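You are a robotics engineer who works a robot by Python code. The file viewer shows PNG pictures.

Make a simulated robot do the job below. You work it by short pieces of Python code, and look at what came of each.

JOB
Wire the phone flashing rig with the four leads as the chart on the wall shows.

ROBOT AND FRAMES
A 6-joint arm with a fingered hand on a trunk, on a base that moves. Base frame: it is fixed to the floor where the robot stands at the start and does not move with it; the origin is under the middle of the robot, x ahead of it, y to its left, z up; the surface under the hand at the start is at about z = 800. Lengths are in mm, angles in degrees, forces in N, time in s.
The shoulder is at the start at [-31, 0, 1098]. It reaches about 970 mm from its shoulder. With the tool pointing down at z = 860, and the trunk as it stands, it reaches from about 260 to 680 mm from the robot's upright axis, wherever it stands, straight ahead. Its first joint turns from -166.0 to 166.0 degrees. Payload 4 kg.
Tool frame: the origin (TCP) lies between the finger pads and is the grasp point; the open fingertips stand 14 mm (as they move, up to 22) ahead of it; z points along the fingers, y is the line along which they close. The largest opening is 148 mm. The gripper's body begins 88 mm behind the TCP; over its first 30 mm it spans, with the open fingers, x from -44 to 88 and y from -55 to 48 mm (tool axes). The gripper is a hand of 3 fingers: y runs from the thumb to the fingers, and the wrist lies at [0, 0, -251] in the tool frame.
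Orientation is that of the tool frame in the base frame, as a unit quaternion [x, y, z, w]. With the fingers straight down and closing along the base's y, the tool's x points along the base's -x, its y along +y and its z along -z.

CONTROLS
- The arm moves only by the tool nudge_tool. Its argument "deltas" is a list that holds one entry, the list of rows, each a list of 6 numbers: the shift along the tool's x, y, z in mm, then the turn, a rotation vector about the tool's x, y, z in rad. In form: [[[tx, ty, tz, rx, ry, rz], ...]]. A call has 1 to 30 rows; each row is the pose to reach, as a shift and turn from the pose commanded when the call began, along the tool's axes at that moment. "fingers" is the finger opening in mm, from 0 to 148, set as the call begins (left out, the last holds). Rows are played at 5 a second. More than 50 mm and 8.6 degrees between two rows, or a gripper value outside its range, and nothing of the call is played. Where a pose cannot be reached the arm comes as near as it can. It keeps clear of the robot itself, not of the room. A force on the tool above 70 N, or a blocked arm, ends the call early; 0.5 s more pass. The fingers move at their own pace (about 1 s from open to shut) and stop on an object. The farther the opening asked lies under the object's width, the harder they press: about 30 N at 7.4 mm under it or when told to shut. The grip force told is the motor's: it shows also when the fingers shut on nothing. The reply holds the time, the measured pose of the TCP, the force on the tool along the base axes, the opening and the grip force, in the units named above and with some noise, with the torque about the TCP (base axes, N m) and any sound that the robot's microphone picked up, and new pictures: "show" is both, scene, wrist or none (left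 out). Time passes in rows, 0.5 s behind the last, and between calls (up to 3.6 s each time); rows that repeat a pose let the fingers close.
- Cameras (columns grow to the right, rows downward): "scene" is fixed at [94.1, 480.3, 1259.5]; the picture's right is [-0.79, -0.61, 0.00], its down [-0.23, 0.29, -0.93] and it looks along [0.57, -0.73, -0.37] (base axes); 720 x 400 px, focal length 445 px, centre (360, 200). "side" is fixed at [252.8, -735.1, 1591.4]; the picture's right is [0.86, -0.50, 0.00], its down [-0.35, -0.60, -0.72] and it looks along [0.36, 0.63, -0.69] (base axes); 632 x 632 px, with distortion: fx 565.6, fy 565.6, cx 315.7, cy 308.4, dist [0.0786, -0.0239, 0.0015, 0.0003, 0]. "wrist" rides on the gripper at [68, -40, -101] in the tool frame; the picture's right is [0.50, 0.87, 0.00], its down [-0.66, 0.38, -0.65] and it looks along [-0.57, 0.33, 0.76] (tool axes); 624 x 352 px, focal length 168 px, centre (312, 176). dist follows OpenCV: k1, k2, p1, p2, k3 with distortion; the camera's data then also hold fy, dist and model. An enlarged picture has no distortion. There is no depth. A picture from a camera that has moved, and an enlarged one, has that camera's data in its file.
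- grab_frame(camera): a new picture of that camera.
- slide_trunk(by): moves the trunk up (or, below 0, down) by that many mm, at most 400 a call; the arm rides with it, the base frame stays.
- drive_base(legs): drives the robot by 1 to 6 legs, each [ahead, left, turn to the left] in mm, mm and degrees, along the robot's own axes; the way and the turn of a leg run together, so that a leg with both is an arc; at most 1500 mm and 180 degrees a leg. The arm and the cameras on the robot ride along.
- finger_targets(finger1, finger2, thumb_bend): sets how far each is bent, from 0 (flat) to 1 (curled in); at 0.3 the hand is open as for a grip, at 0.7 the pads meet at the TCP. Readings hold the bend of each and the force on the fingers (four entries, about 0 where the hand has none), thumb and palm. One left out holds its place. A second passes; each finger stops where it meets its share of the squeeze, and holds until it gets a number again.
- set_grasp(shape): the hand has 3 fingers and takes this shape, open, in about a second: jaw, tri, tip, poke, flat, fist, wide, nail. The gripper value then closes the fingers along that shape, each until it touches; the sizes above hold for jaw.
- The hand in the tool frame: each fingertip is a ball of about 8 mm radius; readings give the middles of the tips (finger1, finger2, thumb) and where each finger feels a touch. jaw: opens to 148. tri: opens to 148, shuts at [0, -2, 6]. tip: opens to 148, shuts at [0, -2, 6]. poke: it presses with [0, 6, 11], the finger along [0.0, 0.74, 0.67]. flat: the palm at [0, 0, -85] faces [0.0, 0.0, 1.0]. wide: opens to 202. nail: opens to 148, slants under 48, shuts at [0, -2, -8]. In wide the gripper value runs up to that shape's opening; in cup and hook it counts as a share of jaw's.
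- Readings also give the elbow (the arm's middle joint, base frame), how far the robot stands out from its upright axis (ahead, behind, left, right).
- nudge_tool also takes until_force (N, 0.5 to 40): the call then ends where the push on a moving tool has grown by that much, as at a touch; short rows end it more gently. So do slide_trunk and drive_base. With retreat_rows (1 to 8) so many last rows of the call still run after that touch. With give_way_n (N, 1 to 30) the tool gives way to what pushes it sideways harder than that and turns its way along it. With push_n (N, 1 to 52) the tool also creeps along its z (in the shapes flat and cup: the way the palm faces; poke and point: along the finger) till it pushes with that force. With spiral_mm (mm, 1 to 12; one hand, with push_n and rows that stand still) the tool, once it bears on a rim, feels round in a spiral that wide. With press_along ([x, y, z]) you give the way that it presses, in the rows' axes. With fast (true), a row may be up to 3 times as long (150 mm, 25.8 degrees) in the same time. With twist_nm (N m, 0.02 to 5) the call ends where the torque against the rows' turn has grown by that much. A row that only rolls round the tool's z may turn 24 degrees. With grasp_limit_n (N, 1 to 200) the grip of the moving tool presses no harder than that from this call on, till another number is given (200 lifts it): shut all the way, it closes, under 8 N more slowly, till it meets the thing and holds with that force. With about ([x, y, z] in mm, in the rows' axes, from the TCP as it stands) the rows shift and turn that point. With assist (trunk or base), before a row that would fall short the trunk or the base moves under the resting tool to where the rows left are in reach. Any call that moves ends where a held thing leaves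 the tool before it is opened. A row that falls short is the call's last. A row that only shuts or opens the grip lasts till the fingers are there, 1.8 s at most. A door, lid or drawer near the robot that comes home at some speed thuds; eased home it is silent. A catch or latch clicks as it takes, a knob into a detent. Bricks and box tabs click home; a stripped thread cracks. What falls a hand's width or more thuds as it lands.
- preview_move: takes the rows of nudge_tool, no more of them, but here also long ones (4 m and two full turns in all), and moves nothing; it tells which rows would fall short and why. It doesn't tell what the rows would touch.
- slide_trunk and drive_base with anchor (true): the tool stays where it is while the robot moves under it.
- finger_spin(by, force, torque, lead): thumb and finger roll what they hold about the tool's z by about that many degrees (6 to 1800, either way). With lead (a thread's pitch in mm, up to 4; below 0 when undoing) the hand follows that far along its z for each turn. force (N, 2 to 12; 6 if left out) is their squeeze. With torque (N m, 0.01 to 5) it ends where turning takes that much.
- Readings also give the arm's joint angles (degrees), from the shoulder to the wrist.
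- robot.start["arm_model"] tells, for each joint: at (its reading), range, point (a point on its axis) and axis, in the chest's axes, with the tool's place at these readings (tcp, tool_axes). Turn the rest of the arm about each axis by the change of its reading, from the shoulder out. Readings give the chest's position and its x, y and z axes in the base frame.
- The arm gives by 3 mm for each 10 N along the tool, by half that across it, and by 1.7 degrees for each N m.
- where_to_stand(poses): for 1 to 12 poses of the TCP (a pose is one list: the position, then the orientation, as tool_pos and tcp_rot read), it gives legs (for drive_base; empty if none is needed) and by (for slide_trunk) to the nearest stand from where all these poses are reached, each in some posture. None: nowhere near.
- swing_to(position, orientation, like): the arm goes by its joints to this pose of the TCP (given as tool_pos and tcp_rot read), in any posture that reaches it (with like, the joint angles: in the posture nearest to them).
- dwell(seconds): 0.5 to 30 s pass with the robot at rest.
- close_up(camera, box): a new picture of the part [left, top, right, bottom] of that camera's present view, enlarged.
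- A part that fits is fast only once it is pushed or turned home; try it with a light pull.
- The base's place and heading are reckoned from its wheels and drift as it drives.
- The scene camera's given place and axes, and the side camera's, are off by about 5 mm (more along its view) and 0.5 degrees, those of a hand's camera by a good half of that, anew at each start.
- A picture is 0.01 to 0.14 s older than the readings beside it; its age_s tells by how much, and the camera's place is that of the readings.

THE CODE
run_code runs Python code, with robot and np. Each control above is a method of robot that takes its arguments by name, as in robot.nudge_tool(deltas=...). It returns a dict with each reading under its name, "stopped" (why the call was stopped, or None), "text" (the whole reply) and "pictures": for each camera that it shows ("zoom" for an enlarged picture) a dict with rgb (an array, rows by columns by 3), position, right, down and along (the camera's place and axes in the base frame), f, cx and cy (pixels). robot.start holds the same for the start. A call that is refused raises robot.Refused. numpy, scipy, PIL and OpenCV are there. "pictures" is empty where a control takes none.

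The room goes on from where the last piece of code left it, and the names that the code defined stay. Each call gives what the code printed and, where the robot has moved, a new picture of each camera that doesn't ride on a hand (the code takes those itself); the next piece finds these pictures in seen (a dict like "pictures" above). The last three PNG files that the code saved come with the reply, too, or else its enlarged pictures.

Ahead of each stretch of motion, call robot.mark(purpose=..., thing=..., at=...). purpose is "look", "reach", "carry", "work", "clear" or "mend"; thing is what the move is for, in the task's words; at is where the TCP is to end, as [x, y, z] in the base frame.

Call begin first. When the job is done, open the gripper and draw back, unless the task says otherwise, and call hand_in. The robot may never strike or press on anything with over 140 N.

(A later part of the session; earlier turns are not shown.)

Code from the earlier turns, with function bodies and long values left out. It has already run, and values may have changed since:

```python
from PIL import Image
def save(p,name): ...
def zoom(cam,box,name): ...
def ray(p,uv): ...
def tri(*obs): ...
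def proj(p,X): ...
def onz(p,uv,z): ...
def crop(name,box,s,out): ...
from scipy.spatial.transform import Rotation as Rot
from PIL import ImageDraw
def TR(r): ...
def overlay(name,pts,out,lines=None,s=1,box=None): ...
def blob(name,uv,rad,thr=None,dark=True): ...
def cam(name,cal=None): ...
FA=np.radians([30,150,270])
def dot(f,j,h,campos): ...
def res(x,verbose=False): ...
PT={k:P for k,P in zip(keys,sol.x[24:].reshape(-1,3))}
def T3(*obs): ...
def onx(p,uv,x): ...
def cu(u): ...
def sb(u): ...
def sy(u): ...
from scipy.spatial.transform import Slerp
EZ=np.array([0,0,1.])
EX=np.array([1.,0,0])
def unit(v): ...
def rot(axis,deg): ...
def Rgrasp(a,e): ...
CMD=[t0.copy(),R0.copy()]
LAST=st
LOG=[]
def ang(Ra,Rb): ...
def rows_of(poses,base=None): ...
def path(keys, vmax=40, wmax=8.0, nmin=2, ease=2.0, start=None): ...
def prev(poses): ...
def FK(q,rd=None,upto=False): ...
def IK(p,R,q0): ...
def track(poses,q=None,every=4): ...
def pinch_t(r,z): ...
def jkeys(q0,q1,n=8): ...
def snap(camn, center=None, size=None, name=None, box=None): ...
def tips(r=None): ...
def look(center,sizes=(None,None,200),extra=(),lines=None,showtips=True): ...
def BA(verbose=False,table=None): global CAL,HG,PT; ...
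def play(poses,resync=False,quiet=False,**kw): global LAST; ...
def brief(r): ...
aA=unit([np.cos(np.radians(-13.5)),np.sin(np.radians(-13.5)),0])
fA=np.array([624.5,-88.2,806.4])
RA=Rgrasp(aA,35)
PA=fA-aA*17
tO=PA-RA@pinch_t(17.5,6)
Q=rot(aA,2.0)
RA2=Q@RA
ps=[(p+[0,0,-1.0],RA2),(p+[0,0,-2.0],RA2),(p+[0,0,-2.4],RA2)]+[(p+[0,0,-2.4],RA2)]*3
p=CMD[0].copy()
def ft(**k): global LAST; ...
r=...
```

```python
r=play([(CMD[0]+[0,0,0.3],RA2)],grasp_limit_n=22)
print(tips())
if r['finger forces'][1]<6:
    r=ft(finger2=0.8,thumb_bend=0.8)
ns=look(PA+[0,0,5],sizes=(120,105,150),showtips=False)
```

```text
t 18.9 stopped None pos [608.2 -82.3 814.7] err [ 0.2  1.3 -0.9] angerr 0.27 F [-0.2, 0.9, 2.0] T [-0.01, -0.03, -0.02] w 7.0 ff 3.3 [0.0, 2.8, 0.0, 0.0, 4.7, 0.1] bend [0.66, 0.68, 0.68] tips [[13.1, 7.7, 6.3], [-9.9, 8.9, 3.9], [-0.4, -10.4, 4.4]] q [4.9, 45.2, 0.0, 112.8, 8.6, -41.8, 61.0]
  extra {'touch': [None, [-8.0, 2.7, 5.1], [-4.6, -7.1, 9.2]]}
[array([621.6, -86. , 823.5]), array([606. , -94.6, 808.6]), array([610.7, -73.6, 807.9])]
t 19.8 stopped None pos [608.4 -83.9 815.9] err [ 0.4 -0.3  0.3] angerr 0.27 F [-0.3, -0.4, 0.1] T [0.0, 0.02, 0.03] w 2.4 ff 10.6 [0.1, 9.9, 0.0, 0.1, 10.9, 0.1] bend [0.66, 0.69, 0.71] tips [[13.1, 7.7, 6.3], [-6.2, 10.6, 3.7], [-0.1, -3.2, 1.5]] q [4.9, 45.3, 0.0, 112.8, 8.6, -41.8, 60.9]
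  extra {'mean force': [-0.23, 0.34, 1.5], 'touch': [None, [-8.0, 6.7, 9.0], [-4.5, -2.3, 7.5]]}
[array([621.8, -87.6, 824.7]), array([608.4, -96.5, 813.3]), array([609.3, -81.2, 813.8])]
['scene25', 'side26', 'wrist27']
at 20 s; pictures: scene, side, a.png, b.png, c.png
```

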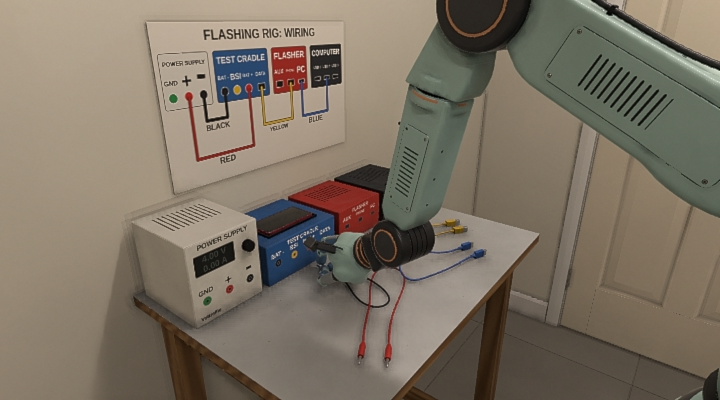

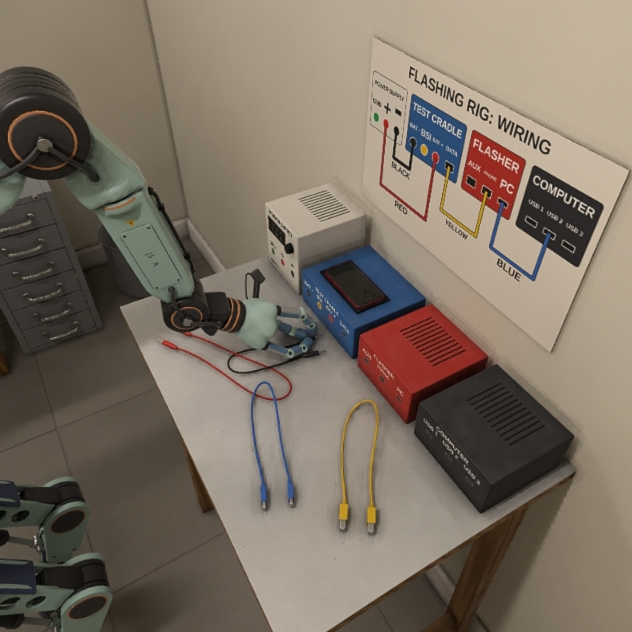

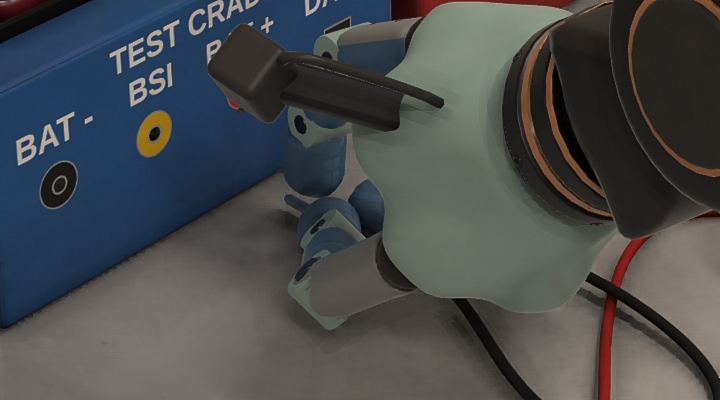

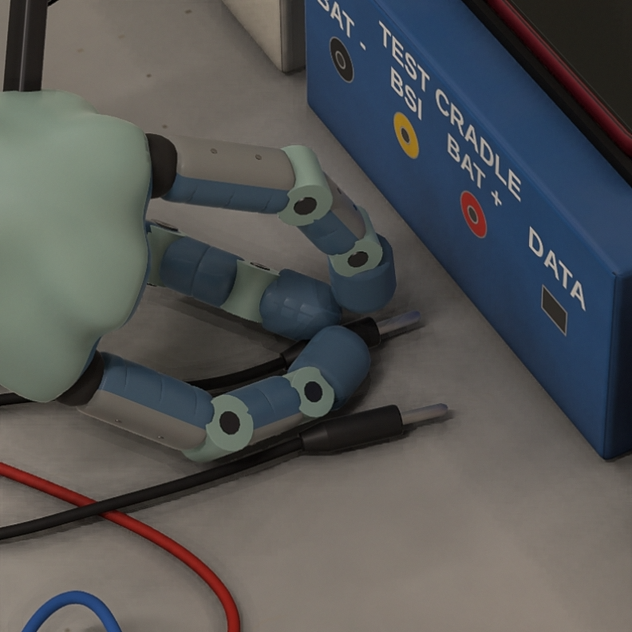

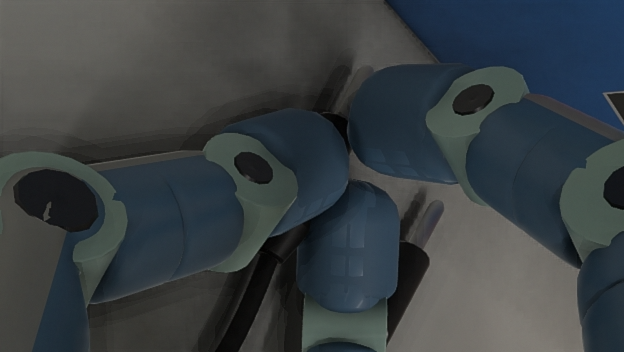

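```python
print(T3(('scene25',(286,198)),('side26',(424,314)),('wrist27',(358,66))))
robot.mark(purpose='carry',thing='black lead, first plug',at=[625,58,852])
p=CMD[0].copy()
r=play([(p+[0,0,2.5],RA2),(p+[-0.5,0.5,8],RA2),(p+[-1.5,1,15],RA2)])
print(tips())
ns=look(PA+[0,0,15],sizes=(120,105,150),showtips=False)
```

```text
(array([641.8, -92.2, 806. ]), [0.7324125513667186, 0.7166857200031542, 0.9107743102120709])
t 20.7 stopped None pos [606.1 -82.4 829.9] err [-0.4  0.2 -0.7] angerr 0.27 F [-0.6, 0.7, -0.5] T [0.03, 0.02, -0.01] w 2.4 ff 9.6 [0.0, 9.6, 0.1, 0.0, 10.3, 0.0] bend [0.66, 0.69, 0.71] tips [[13.1, 7.7, 6.3], [-6.2, 10.6, 3.7], [-0.1, -3.2, 1.5]] q [5.0, 43.0, 0.0, 114.1, 8.7, -40.9, 60.7]
  extra {'touch': [None, [-7.5, 5.6, 8.4], [-5.4, -1.9, 7.3]]}
[array([619.5, -86.1, 838.7]), array([606.1, -95. , 827.3]), array([607. , -79.7, 827.8])]
['scene28', 'side29', 'wrist30']
at 21 s; pictures: scene, side, a.png, b.png, c.png
```

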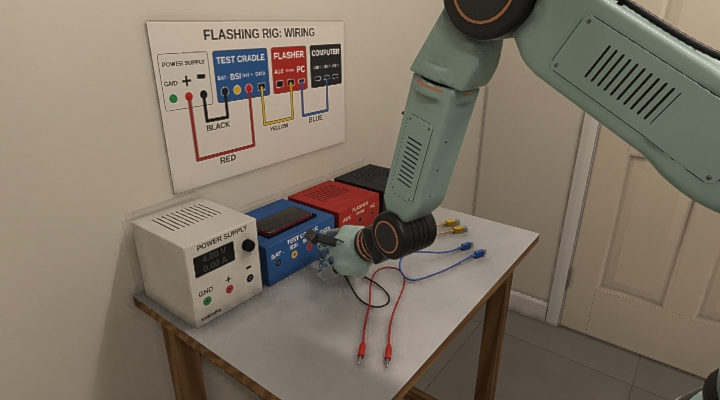

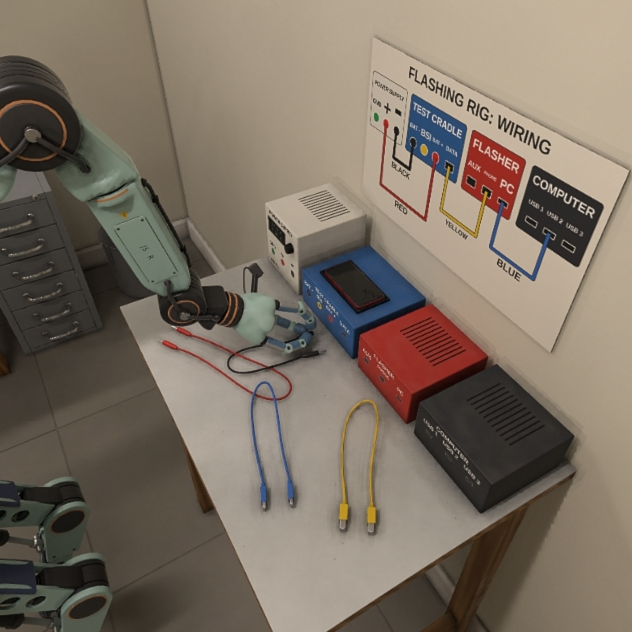

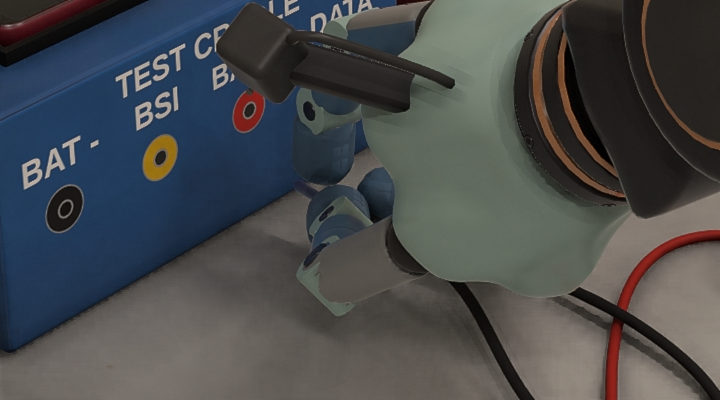

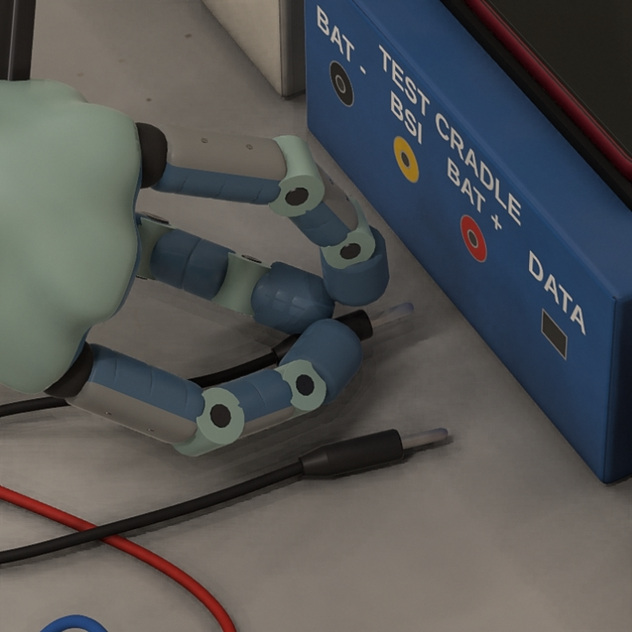

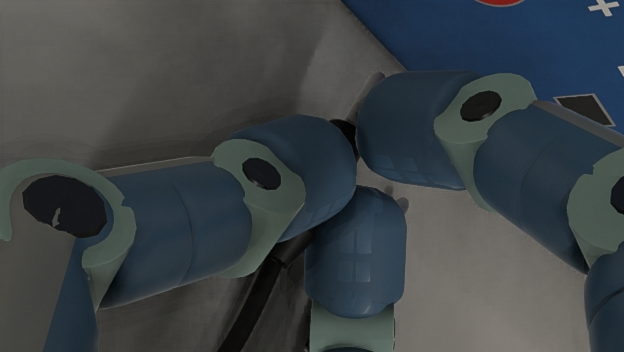

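```python
tp,e=T3(('scene28',(295,184)),('side29',(412,305)),('wrist30',(381,74)));print(tp,e)
bk,e=T3(('side29',(275,355)),('wrist30',(275,262)));print(bk,e)
def hp(a): a=unit(a);return np.array([np.degrees(np.arctan2(a[1],a[0])),np.degrees(np.arcsin(a[2]))])
print(np.linalg.norm(tp-bk),hp(tp-bk))
t,R=TR(LAST);print(R.T@(tp-t),R.T@(bk-t),[t+R@np.array(x) for x in LAST['touch'][1:]])
overlay(cam('scene28'),[tp,bk],'a.png',s=4,box=(240,100,440,300));overlay(cam('side29'),[tp,bk],'b.png',s=4,box=(230,220,450,420));overlay(cam('wrist30'),[tp,bk],'c.png',s=3,box=(200,30,480,330))
```

```text
[638.1 -92.  823.5] [0.9157592836613101, 0.17096975468556225, 0.9681157316892582]
[591.5 -87.4 821.7] [0.44356072849684625, 0.44356072849703193]
46.853836223045775 [-5.6  2.2]
[11.1  8.7 30.9] [-16.4   0.5  -6.1] [array([608.7, -91.6, 821.7]), array([608.6, -83.8, 821.1])]
at 21 s; pictures: a.png, b.png, c.png
```

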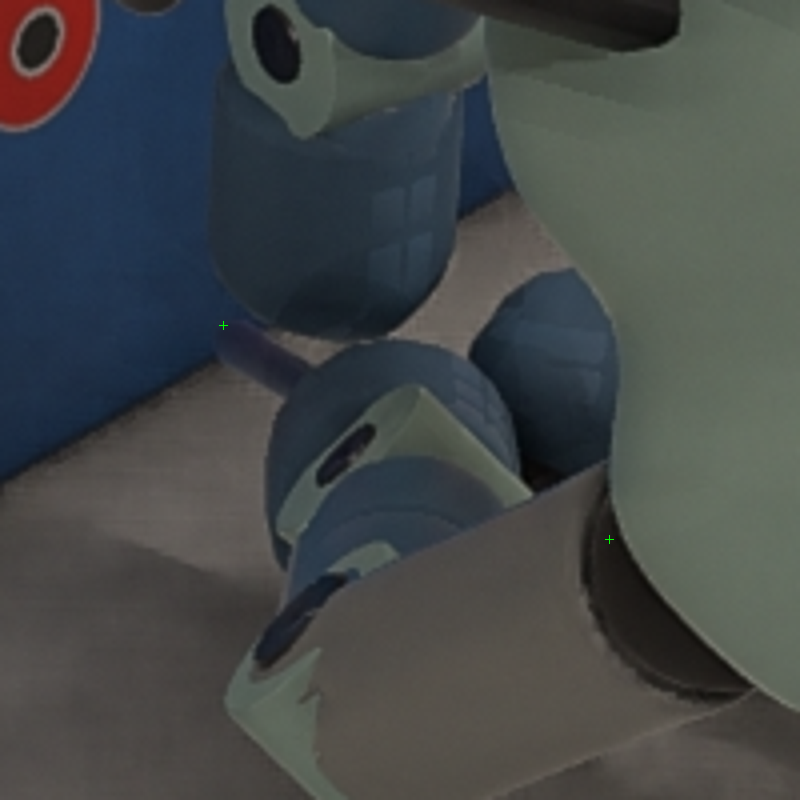

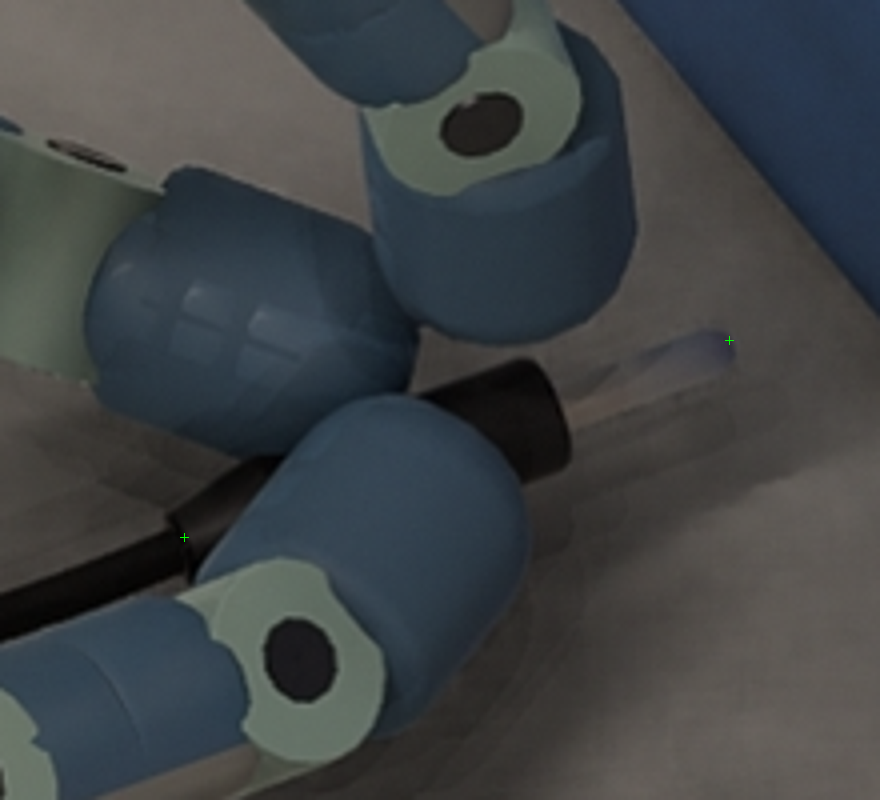

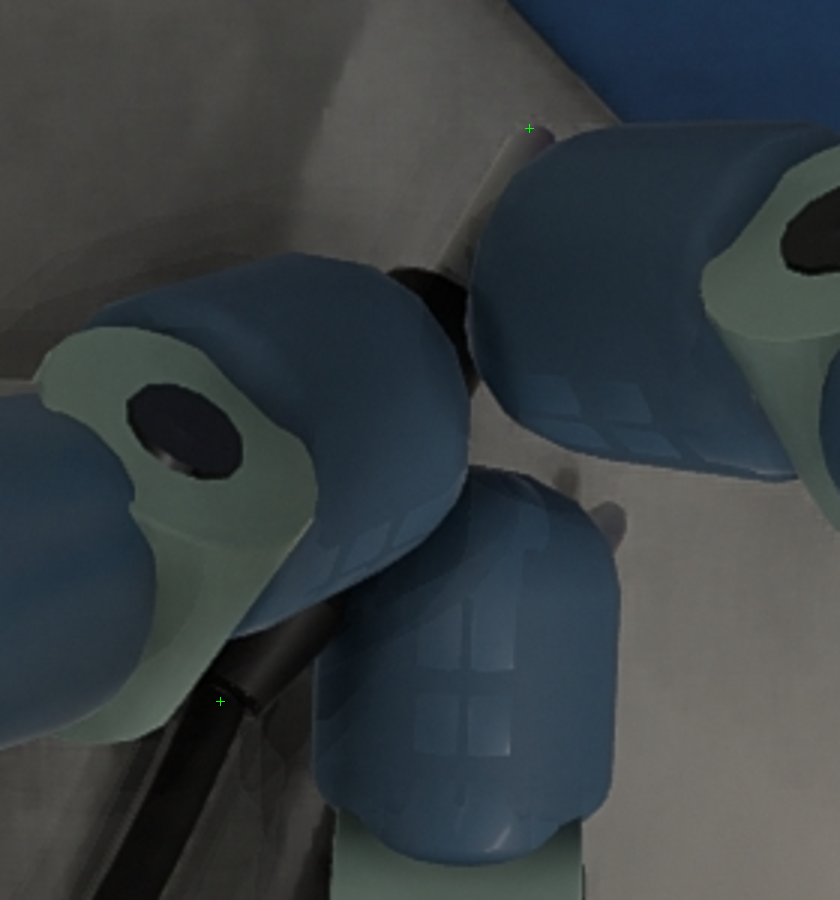

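```python
def rot_to(a,b):
    a=unit(a);b=unit(b);c=np.cross(a,b);s=np.linalg.norm(c)
    return np.eye(3) if s<1e-9 else rot(c,np.degrees(np.arctan2(s,a@b)))
t,R=TR(LAST);tipT=R.T@(tp-t);axT=R.T@unit(tp-bk)
RI=rot(EX,24)@rot_to(CMD[1]@axT,EX)@CMD[1]
S=PT['-'].copy()
tI=S-EX*6-RI@tipT
print(tI)
Rm=Slerp([0,1],Rot.from_matrix([CMD[1],RI]))(0.6).as_matrix()
ps=path([(np.array([603,-55,850.]),Slerp([0,1],Rot.from_matrix([CMD[1],RI]))(0.2).as_matrix()),(np.array([606,15,857.]),Rm),(tI+[-6,-3,1],RI),(tI,RI)],vmax=22,wmax=6)
print(len(ps));track(ps)
r=play(ps)
ns=look(S+[-15,0,0],sizes=(120,105,150),showtips=False,extra=[S,S-EX*6])
```

```text
[621.6  61.2 852.9]
10
0 [605.8 -79.1 834. ] [  4.8  42.4   0.  114.6   7.8 -40.7  61.8] 0.0
4 [604.3 -11.4 856. ] [  0.7  38.1   0.  116.5   1.3 -36.7  75.3] 0.0
8 [617.2  59.4 853.6] [ -2.5  39.7   0.  113.2 -11.9 -35.6  96.2] 0.0
9 [621.6  61.2 852.9] [ -2.7  40.1   0.  112.3 -11.8 -35.1  96.2] 0.0
t 23.1 stopped None pos [621.8  60.1 851.9] err [ 0.2 -1.1 -1. ] angerr 0.25 F [1.1, 0.8, -1.1] T [0.0, 0.01, 0.05] w 2.4 ff 9.4 [0.0, 9.4, 0.0, 0.0, 9.8, 0.0] bend [0.66, 0.69, 0.71] tips [[13.1, 7.7, 6.3], [-6.2, 10.6, 3.7], [-0.1, -3.2, 1.5]] q [-2.7, 40.2, 0.0, 111.9, -11.5, -34.7, 95.8]
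  extra {'touch': [None, [-7.5, 5.5, 10.1], [-5.5, -2.4, 8.9]]}
['scene31', 'side32', 'wrist33']
at 23 s; pictures: scene, side, a.png, b.png, c.png
```

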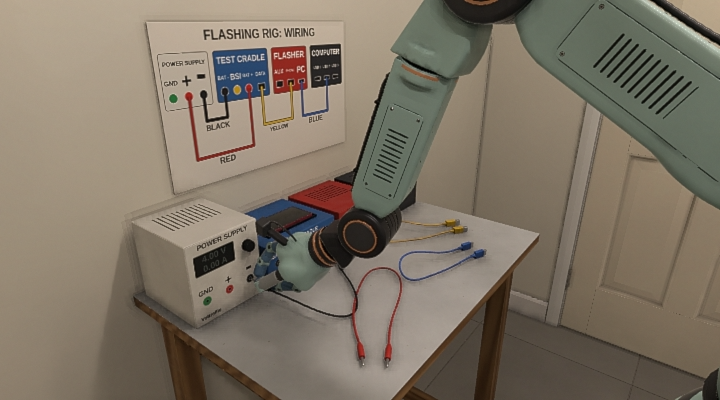

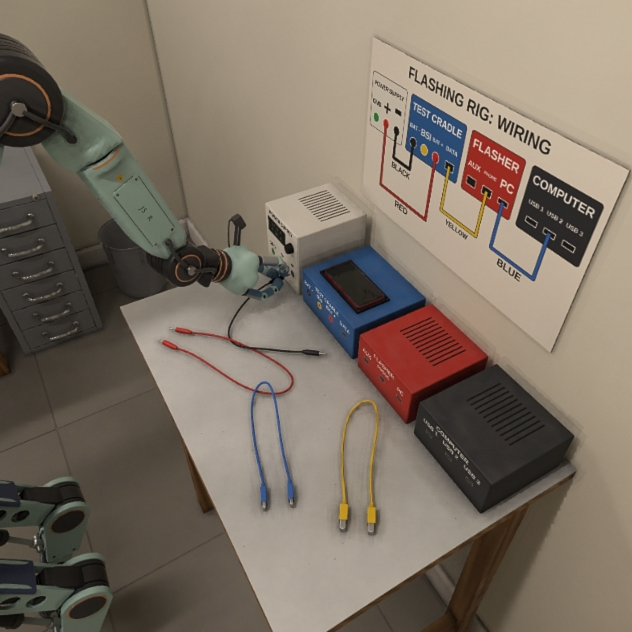

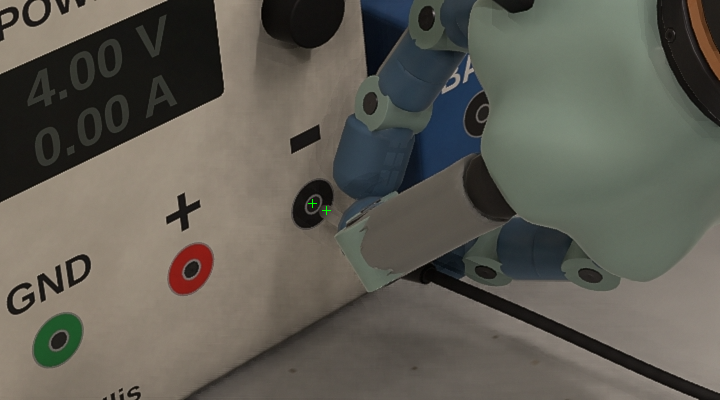

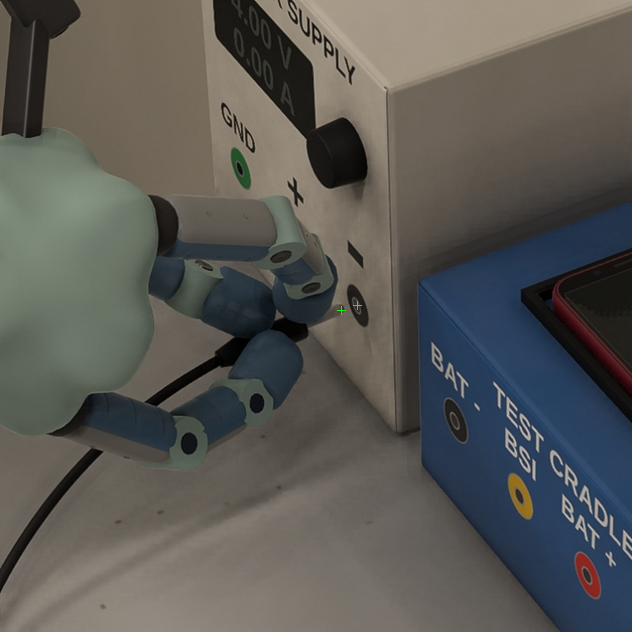

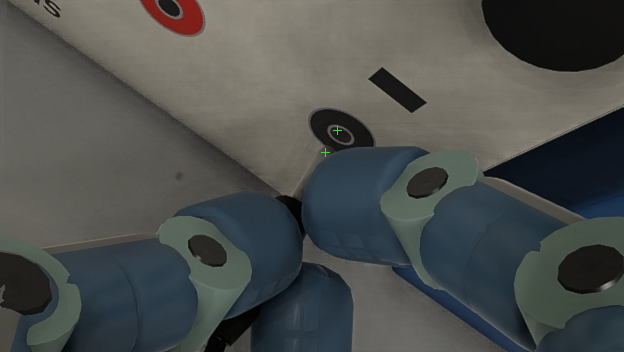

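```python
def enh(name,box,s,out,pts=(),lines=None,gamma=0.7,grid=True):
    p=cam(name);a=p['rgb'][box[1]:box[3],box[0]:box[2]].astype(float)
    lo,hi=np.percentile(a,[0.5,99.7]);a=np.clip((a-lo)/(hi-lo),0,1)**gamma*255
    im=Image.fromarray(a.astype(np.uint8));im=im.resize((im.width*s,im.height*s),Image.BICUBIC);d=ImageDraw.Draw(im);o=np.array(box[:2],float)
    if grid:
        for x in range((box[0]//20+1)*20,box[2],20): d.line([(x-o[0])*s,0,(x-o[0])*s,8],fill=(255,255,0));d.text(((x-o[0])*s-8,10),str(x),fill=(255,255,0))
        for y in range((box[1]//20+1)*20,box[3],20): d.line([0,(y-o[1])*s,8,(y-o[1])*s],fill=(255,255,0));d.text((10,(y-o[1])*s-5),str(y),fill=(255,255,0))
    for X in pts:
        u=(proj(p,X)-o)*s;d.line([u[0]-5,u[1],u[0]+5,u[1]],fill=(0,255,0));d.line([u[0],u[1]-5,u[0],u[1]+5],fill=(0,255,0))
    for a_,b_ in (lines or []):
        ua=(proj(p,a_)-o)*s;ub=(proj(p,b_)-o)*s;d.line([*ua,*ub],fill=(0,255,255))
    im.save(out)
enh('scene31',(280,160,460,300),5,'a.png',gamma=1);enh('side32',(200,260,390,390),5,'b.png',gamma=1)
n=snap('wrist',S+[-15,0,0],104);print(n);enh(n,(130,0,450,352),3,'c.png',gamma=1)
```

```text
wrist34
at 23 s; pictures: a.png, b.png, c.png
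```

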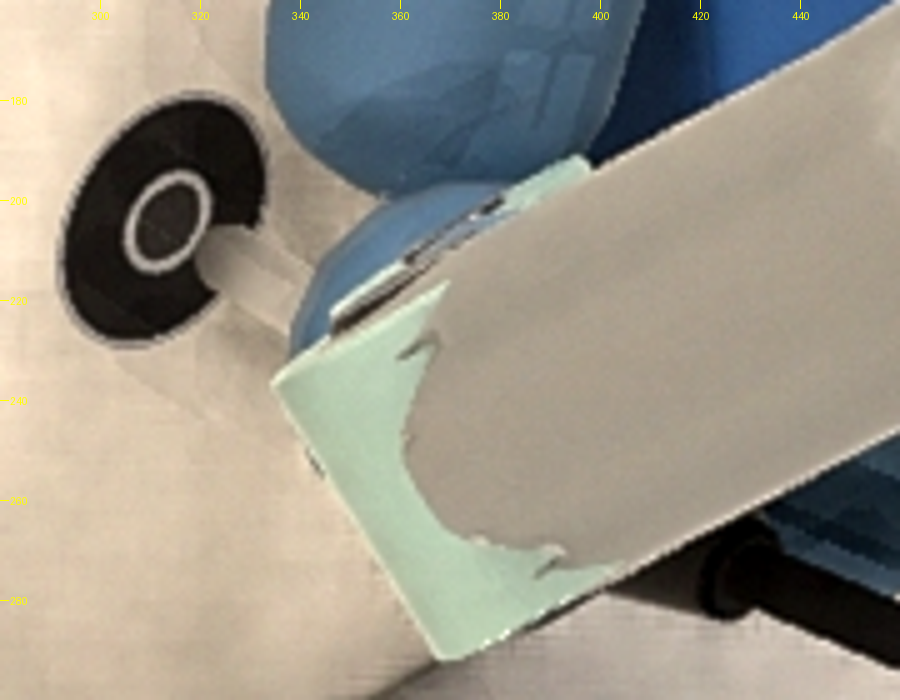

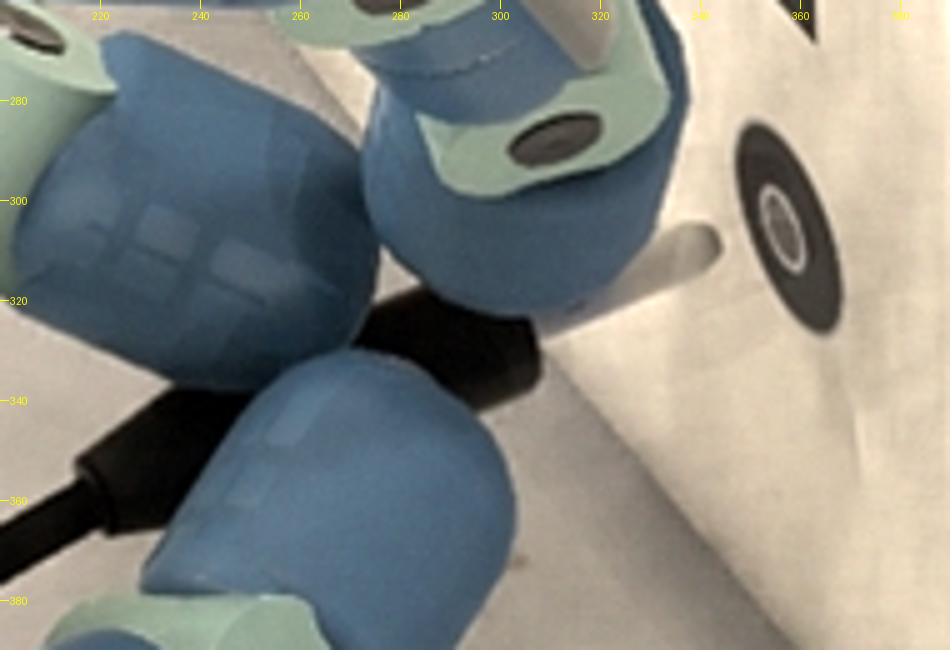

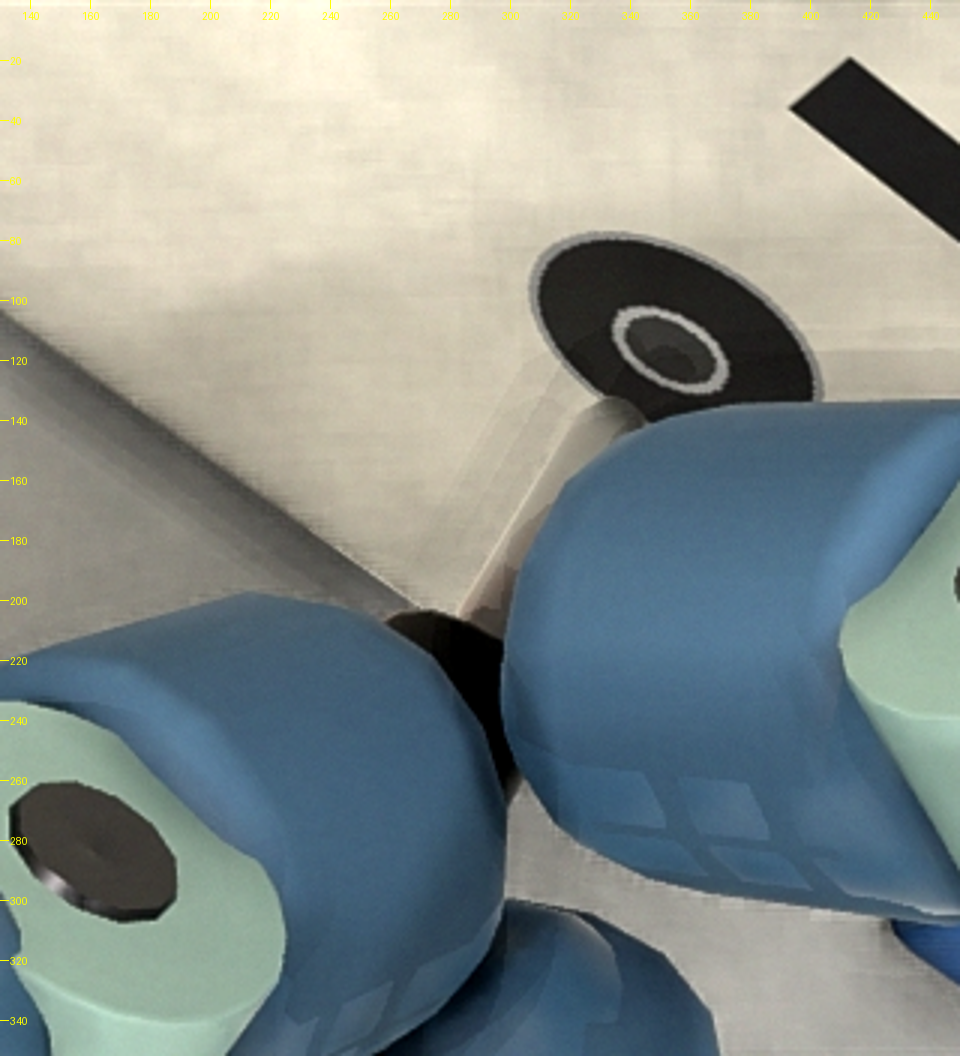

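```python
def rel(S,sock,*pts):
    off={n:proj(cam(n),S)-np.array(uv) for n,uv in sock};print({k:v for k,v in off.items()})
    out=[]
    for o in pts:
        X,e=T3(*[(n,np.array(uv)+off.get(n,0)) for n,uv in o]);out.append(X);print(X,'rel',X-S,np.array(e))
    return out
tp,bk=rel(S,[('scene31',(313.5,204)),('side32',(356.6,305.6)),('wrist34',(353,116.5))],[('scene31',(325.5,211.5)),('side32',(338.8,310)),('wrist34',(333,145))],[('scene31',(427,274)),('side32',(218,360))])
print(np.linalg.norm(tp-bk),hp(tp-bk))
```

```text
{'scene31': array([-0.6, -0.5]), 'side32': array([ 0.7, -0.6]), 'wrist34': array([-4.3, -6.9])}
[653.8  59.2 843.6] rel [-6.3  0.7  0.3] [0.1 0.2 0.2]
[608.2  60.4 840.4] rel [-51.9   2.   -2.8] [0.4 0.4]
45.717286517456635 [-1.6  3.9]
at 23 s; pictures: none, as the robot has not moved
```

```python
def about(Q,c,pose=None):
    p,R=pose or CMD
    return c+Q@(p-c),Q@R
robot.mark(purpose='work',thing='black lead into power supply minus',at=[float(x) for x in CMD[0]+[16,0,0]])
Q=rot_to(tp-bk,EX);p,R=about(Q,tp);p=p+[0,S[1]-tp[1],S[2]-tp[2]]
xs=np.r_[1.5,3,np.arange(4,15.1,1.0)]
P0=(p.copy(),R.copy())
r=play([(p+EX*x,R) for x in xs],until_force=9)
print(CMD[0]-p)
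ns=look(S+[-15,0,0],sizes=(120,105,130),showtips=False)
```

```text
t 26.6 stopped stopped in row 14: the held thing left the tool; the commanded pose is now the measured one pos [637.8  58.8 853.2] err [0. 0. 0.] angerr 0.00 F [-0.7, -1.2, -1.1] T [-0.03, -0.01, -0.02] w 0.9 ff 0.0 [0.0, 0.0, 0.1, 0.1, 0.0, 0.1] bend [0.66, 0.7, 0.73] tips [[12.6, 7.9, 6.0], [-8.1, 6.8, 2.8], [0.4, 1.8, -1.8]] q [-1.7, 40.0, 0.0, 107.2, -19.8, -26.6, 103.2]
[15.5 -0.8 -1.6]
['scene35', 'side36', 'wrist37']
at 27 s; pictures: scene, side, a.png, b.png, c.png
```

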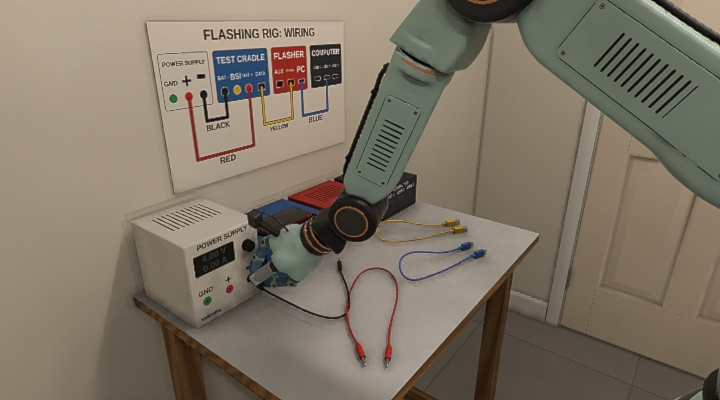

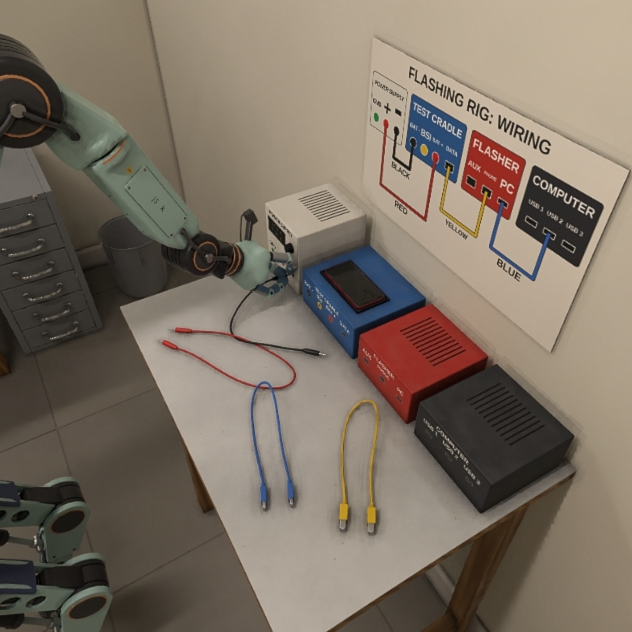

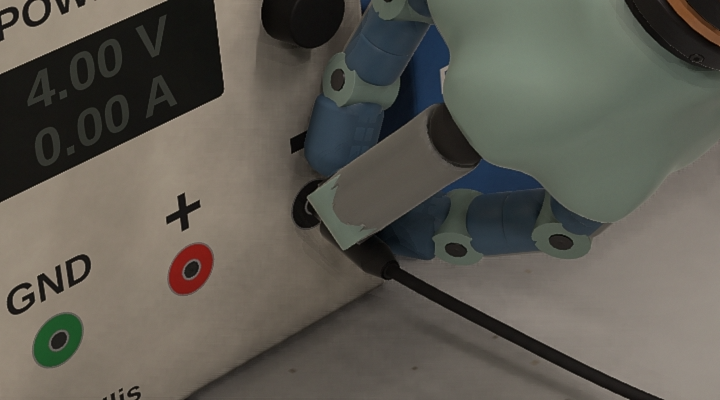

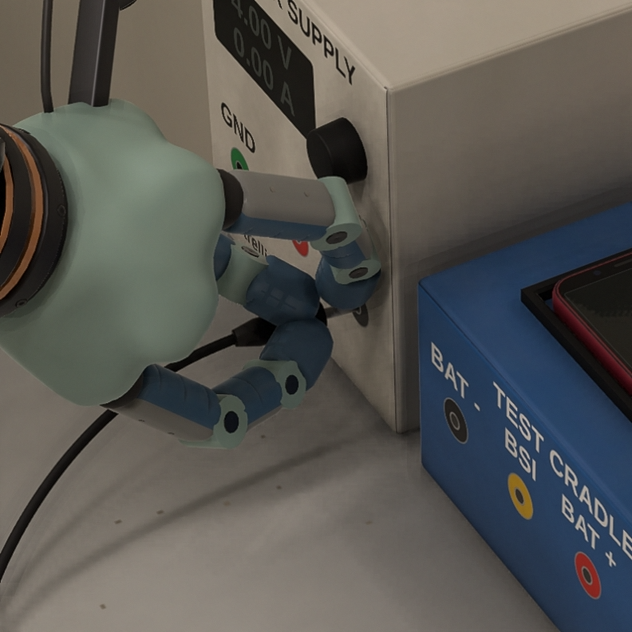

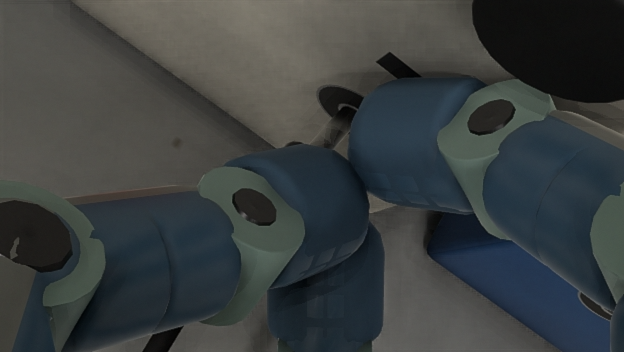

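```python
print(LAST['text'])
enh('scene35',(280,160,460,300),5,'a.png',gamma=0.8);enh('side36',(200,260,390,390),5,'b.png',gamma=0.8)
enh('wrist37',(130,60,450,352),3,'c.png',gamma=0.8)
```

```text
time: 26.6
tool_pos: [637.8, 58.8, 853.2]
tcp_rot: [0.903, 0.08, 0.417, -0.06]
ft_force: [-0.7, -1.2, -1.1]
wrist_torque: [-0.03, -0.01, -0.02]
gripper_width: 0.9
finger_force: 0.0
shape: fingers
bend: [0.66, 0.7, 0.73]
finger forces: [0.0, 0.0, 0.1, 0.1, 0.0, 0.1]
fingertips: [[12.6, 7.9, 6.0], [-8.1, 6.8, 2.8], [0.4, 1.8, -1.8]]
joint angles: [-1.7, 40.0, 0.0, 107.2, -19.8, -26.6, 103.2]
elbow: [277.0, 7.0, 1315.7]
joints allow a turn about the tool's z of: [70.0, -270.0]
trunk travel left (down, up): [-250.0, 67.0]
robot x, y, heading: [1.5, 1.9, -0.0]
stands out: [665.0, 293.0, 357.0, 260.0]
chest position: [-60.0, -0.5, 1103.6]
chest axes: [[0.988, 0.0, -0.1542], [0.0, 1.0, 0.0001], [0.1542, -0.0001, 0.988]]
stopped in row 14: the held thing left the tool; the commanded pose is now the measured one
at 27 s; pictures: a.png, b.png, c.png
```

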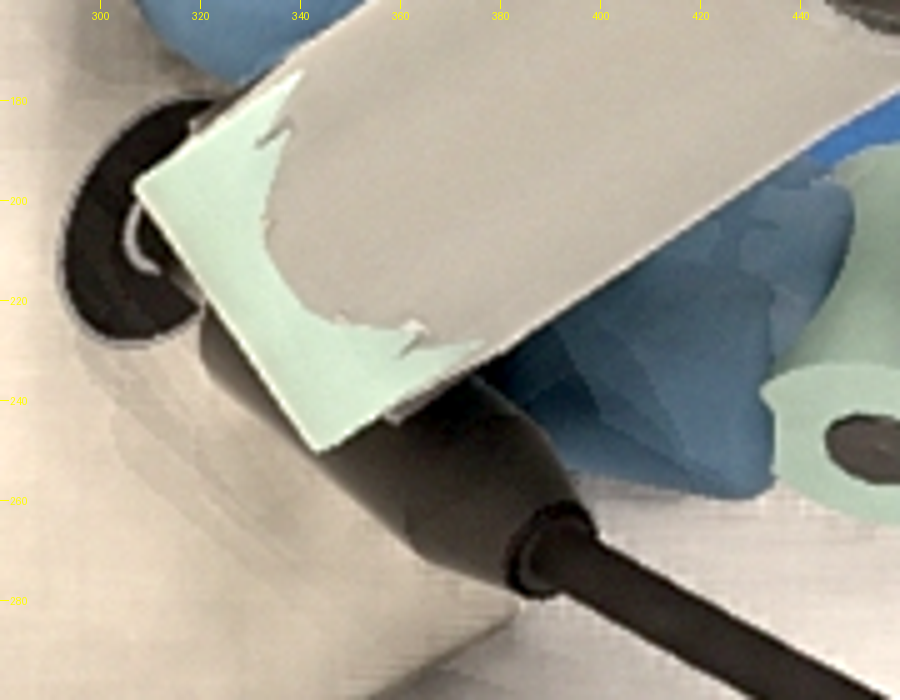

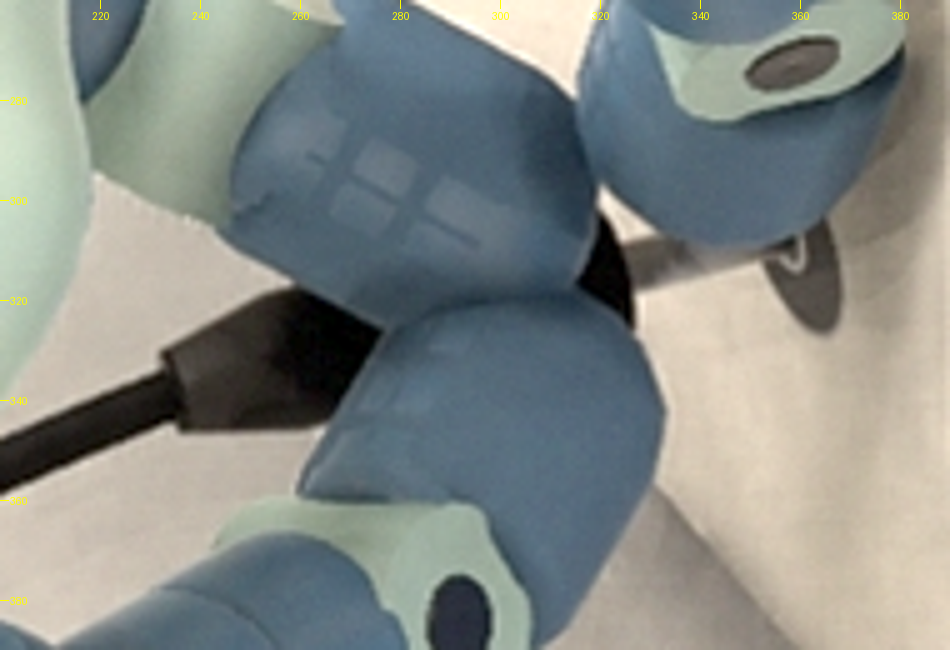

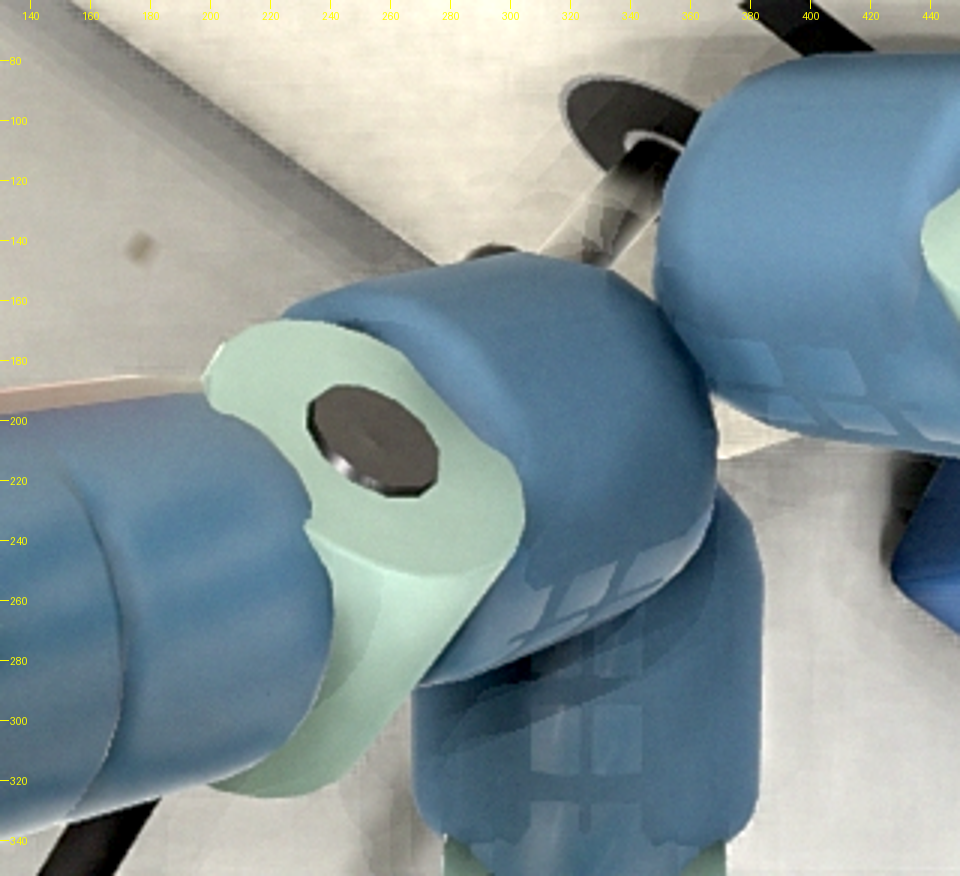

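```python
bk,=rel(S,[('scene35',(313.5,204)),('side36',(356.6,305.6))],[('scene35',(390,270)),('side36',(234,338))])
print(hp(S-bk),np.linalg.norm(S-bk),tips())
print(ang(CMD[1],P0[1]))
```

```text
{'scene35': array([-0.6, -0.5]), 'side36': array([ 0.7, -0.6])}
[617.3  66.4 841.5] rel [-42.9   8.   -1.8] [0.1 0.1]
[-10.6   2.3] 43.64442953241821 [array([651.9,  53.3, 858.6]), array([636. ,  51.9, 844.9]), array([637.1,  56.8, 854.6])]
0.3221264525664777
at 27 s; pictures: none, as the robot has not moved
```

```python
def finger_pts(r):
    rr=[0,8,22,82]
    m=(np.interp(r,rr,[41,45,50.9,66.2]),np.interp(r,rr,[-41,-41.5,-42.7,-47.8]))
    d=(np.interp(r,rr,[21,27,38.2,77.8]),np.interp(r,rr,[-13,-12,-11.4,-16]))
    t=np.array([r,6.]);t=t-2.8*unit(t-np.array(d))
    return [(40,-85),m,d,tuple(t)]
def hand_spheres(p,R,rs):
    out=[]
    for f,r in enumerate(rs):
        e=np.array([np.cos(FA[f]),np.sin(FA[f]),0]);P=[p+R@(e*a+EZ*b) for a,b in finger_pts(r)]
        for i in range(3):
            for s in np.linspace(0,1,6): out.append(np.r_[P[i]*(1-s)+P[i+1]*s,[10,9.5,8.5][i],f])
    return np.array(out)
def segdist(P,a,b):
    d=b-a;s=np.clip((P-a)@d/(d@d),0,1);return np.linalg.norm(P-(a+s[:,None]*d),axis=1)
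def clear(poses,rs,segs,show=True):
    res=[]
    for p,R in poses:
        H=hand_spheres(p,R,rs)
        row=[(segdist(H[:,:3],np.array(a,float),np.array(b,float))-H[:,3]-rad).min() for a,b,rad in segs]+[(659.5-H[:,0]-H[:,3])[H[:,2]<(960 if p[1]>0 else 892)].min(initial=99),(H[:,2]-H[:,3]-800.5).min()]
        res.append(row)
        if show: print(p,np.array(row))
    return np.array(res)
KNOB=([652,56,914],[660,56,914],12)
ax=unit(S-bk);G=bk+ax*12
RG=rot(EX,15)@Rgrasp(unit([1,-0.07,0]),20)
tG=G-RG@np.array([0,0,4.])
segs=[(bk+ax*8,bk+ax*32,5.5),KNOB]
up=(CMD[0]+[-6,-1,8],CMD[1].copy())
ps1=[(CMD[0]+[-2,-0.5,3.5],CMD[1].copy()),up]
Rm=Slerp([0,1],Rot.from_matrix([CMD[1],RG]))(0.7).as_matrix()
ps2=path([(tG+[-2,0,9],Rm),(tG,RG)],start=up,vmax=6,wmax=5,ease=1.5)
clear(ps1,[15,10,2],segs);print()
clear([up]+ps2,[23,23,23],segs);print();clear([(tG+[12,-5,1],RG)],[11.5]*3,segs[1:]);track(ps2)
```

```text
[635.8  58.3 856.7] [-2.3  4.1  1.2 34.9]
[631.8  57.8 861.2] [ 0.9  4.   5.2 39.4]

[631.8  57.8 861.2] [ 6.7  2.8  0.1 32.1]
[630.3  58.7 861. ] [ 6.2  2.4  1.9 31.7]
[627.   61.  859.7] [ 5.1  3.   6.3 29.6]
[624.6  62.9 857.3] [ 4.7  5.9  9.9 26.5]
[623.4  64.  854.1] [ 5.2  9.5 12.4 22.7]
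[623.5  64.1 850.1] [ 6.9 13.2 13.7 18.3]
[624.7  64.1 845.1] [ 9.6 17.  13.7 13. ]
[625.3  64.1 843.4] [ 8.6 18.4 13.5 11.2]

[637.3  59.1 844.4] [16.7  5.3 17.1]
0 [630.3  58.7 861. ] [ -2.2  38.8   0.  109.7 -15.9 -28.8  99.2] 0.0
4 [623.5  64.1 850.1] [ -6.7  45.5   0.  114.7   4.3 -54.5  76.9] 0.0
6 [625.3  64.1 843.4] [ -7.5  48.9   0.  113.9   6.8 -61.5  73.7] 0.0
at 27 s; pictures: none, as the robot has not moved
```

```python
up=(CMD[0]+[-12,-1,7],CMD[1].copy())
ps1=[(CMD[0]+[-4,-0.5,3.5],CMD[1].copy()),up]
ps2=path([(tG+[-3,0,8],Rm),(tG,RG)],start=up,vmax=6,wmax=5,ease=1.5)
clear(ps1,[15,10,2],segs);clear([up]+ps2,[23,23,23],segs)
robot.mark(purpose='mend',thing='black lead, first plug',at=[float(x) for x in tG])
r=play(ps1)
r=play(ps2,fingers=30,grasp_limit_n=25)
print(tips())
ns=look(S+[-25,0,0],sizes=(120,105,150),extra=[bk,G])
```

```text
[633.8  58.3 856.7] [-2.1  5.   3.2 34.9]
[625.8  57.8 860.2] [ 1.4  8.  11.2 38.4]
[625.8  57.8 860.2] [ 8.1  5.7  6.1 31.1]
[625.   58.7 860. ] [ 7.7  5.5  7.3 30.6]
[623.4  61.  858.6] [ 6.5  6.   9.9 28.5]
[622.5  62.9 856.2] [ 5.7  8.  11.9 25.4]
[622.3  64.  853.2] [ 5.9 10.8 13.4 21.8]
[622.6  64.1 849.6] [ 7.4 14.1 14.5 17.8]
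[624.5  64.1 845. ] [ 9.7 17.2 13.9 12.9]
[625.3  64.1 843.4] [ 8.6 18.4 13.5 11.2]
t 27.4 stopped None pos [625.   59.5 861.5] err [-0.8  1.7  1.3] angerr 0.10 F [-1.2, -0.4, 0.7] T [-0.02, 0.03, -0.01] w 0.9 ff 0.0 [0.1, 0.0, 0.0, 0.1, 0.1, 0.0] bend [0.66, 0.7, 0.73] tips [[12.6, 7.9, 6.0], [-8.5, 6.8, 2.8], [0.4, 1.8, -1.8]] q [-1.8, 38.1, 0.0, 110.0, -19.1, -27.5, 102.4]
t 29.3 stopped None pos [624.1  64.9 844.4] err [-1.2  0.8  1. ] angerr 0.24 F [0.1, -0.1, -0.7] T [0.0, 0.03, -0.01] w 29.8 ff 0.0 [0.0, 0.0, 0.0, 0.1, 0.0, 0.0] bend [0.62, 0.62, 0.62] tips [[20.1, 11.1, 6.7], [-20.0, 12.2, 6.5], [0.4, -23.0, 6.1]] q [-7.5, 48.6, 0.0, 114.2, 6.6, -61.4, 73.5]
[array([638.3,  59.5, 862.9]), array([625. ,  48.2, 826.8]), array([627.3,  87.4, 837.4])]
['scene38', 'side39', 'wrist40']
at 29 s; pictures: scene, side, a.png, b.png, c.png
```

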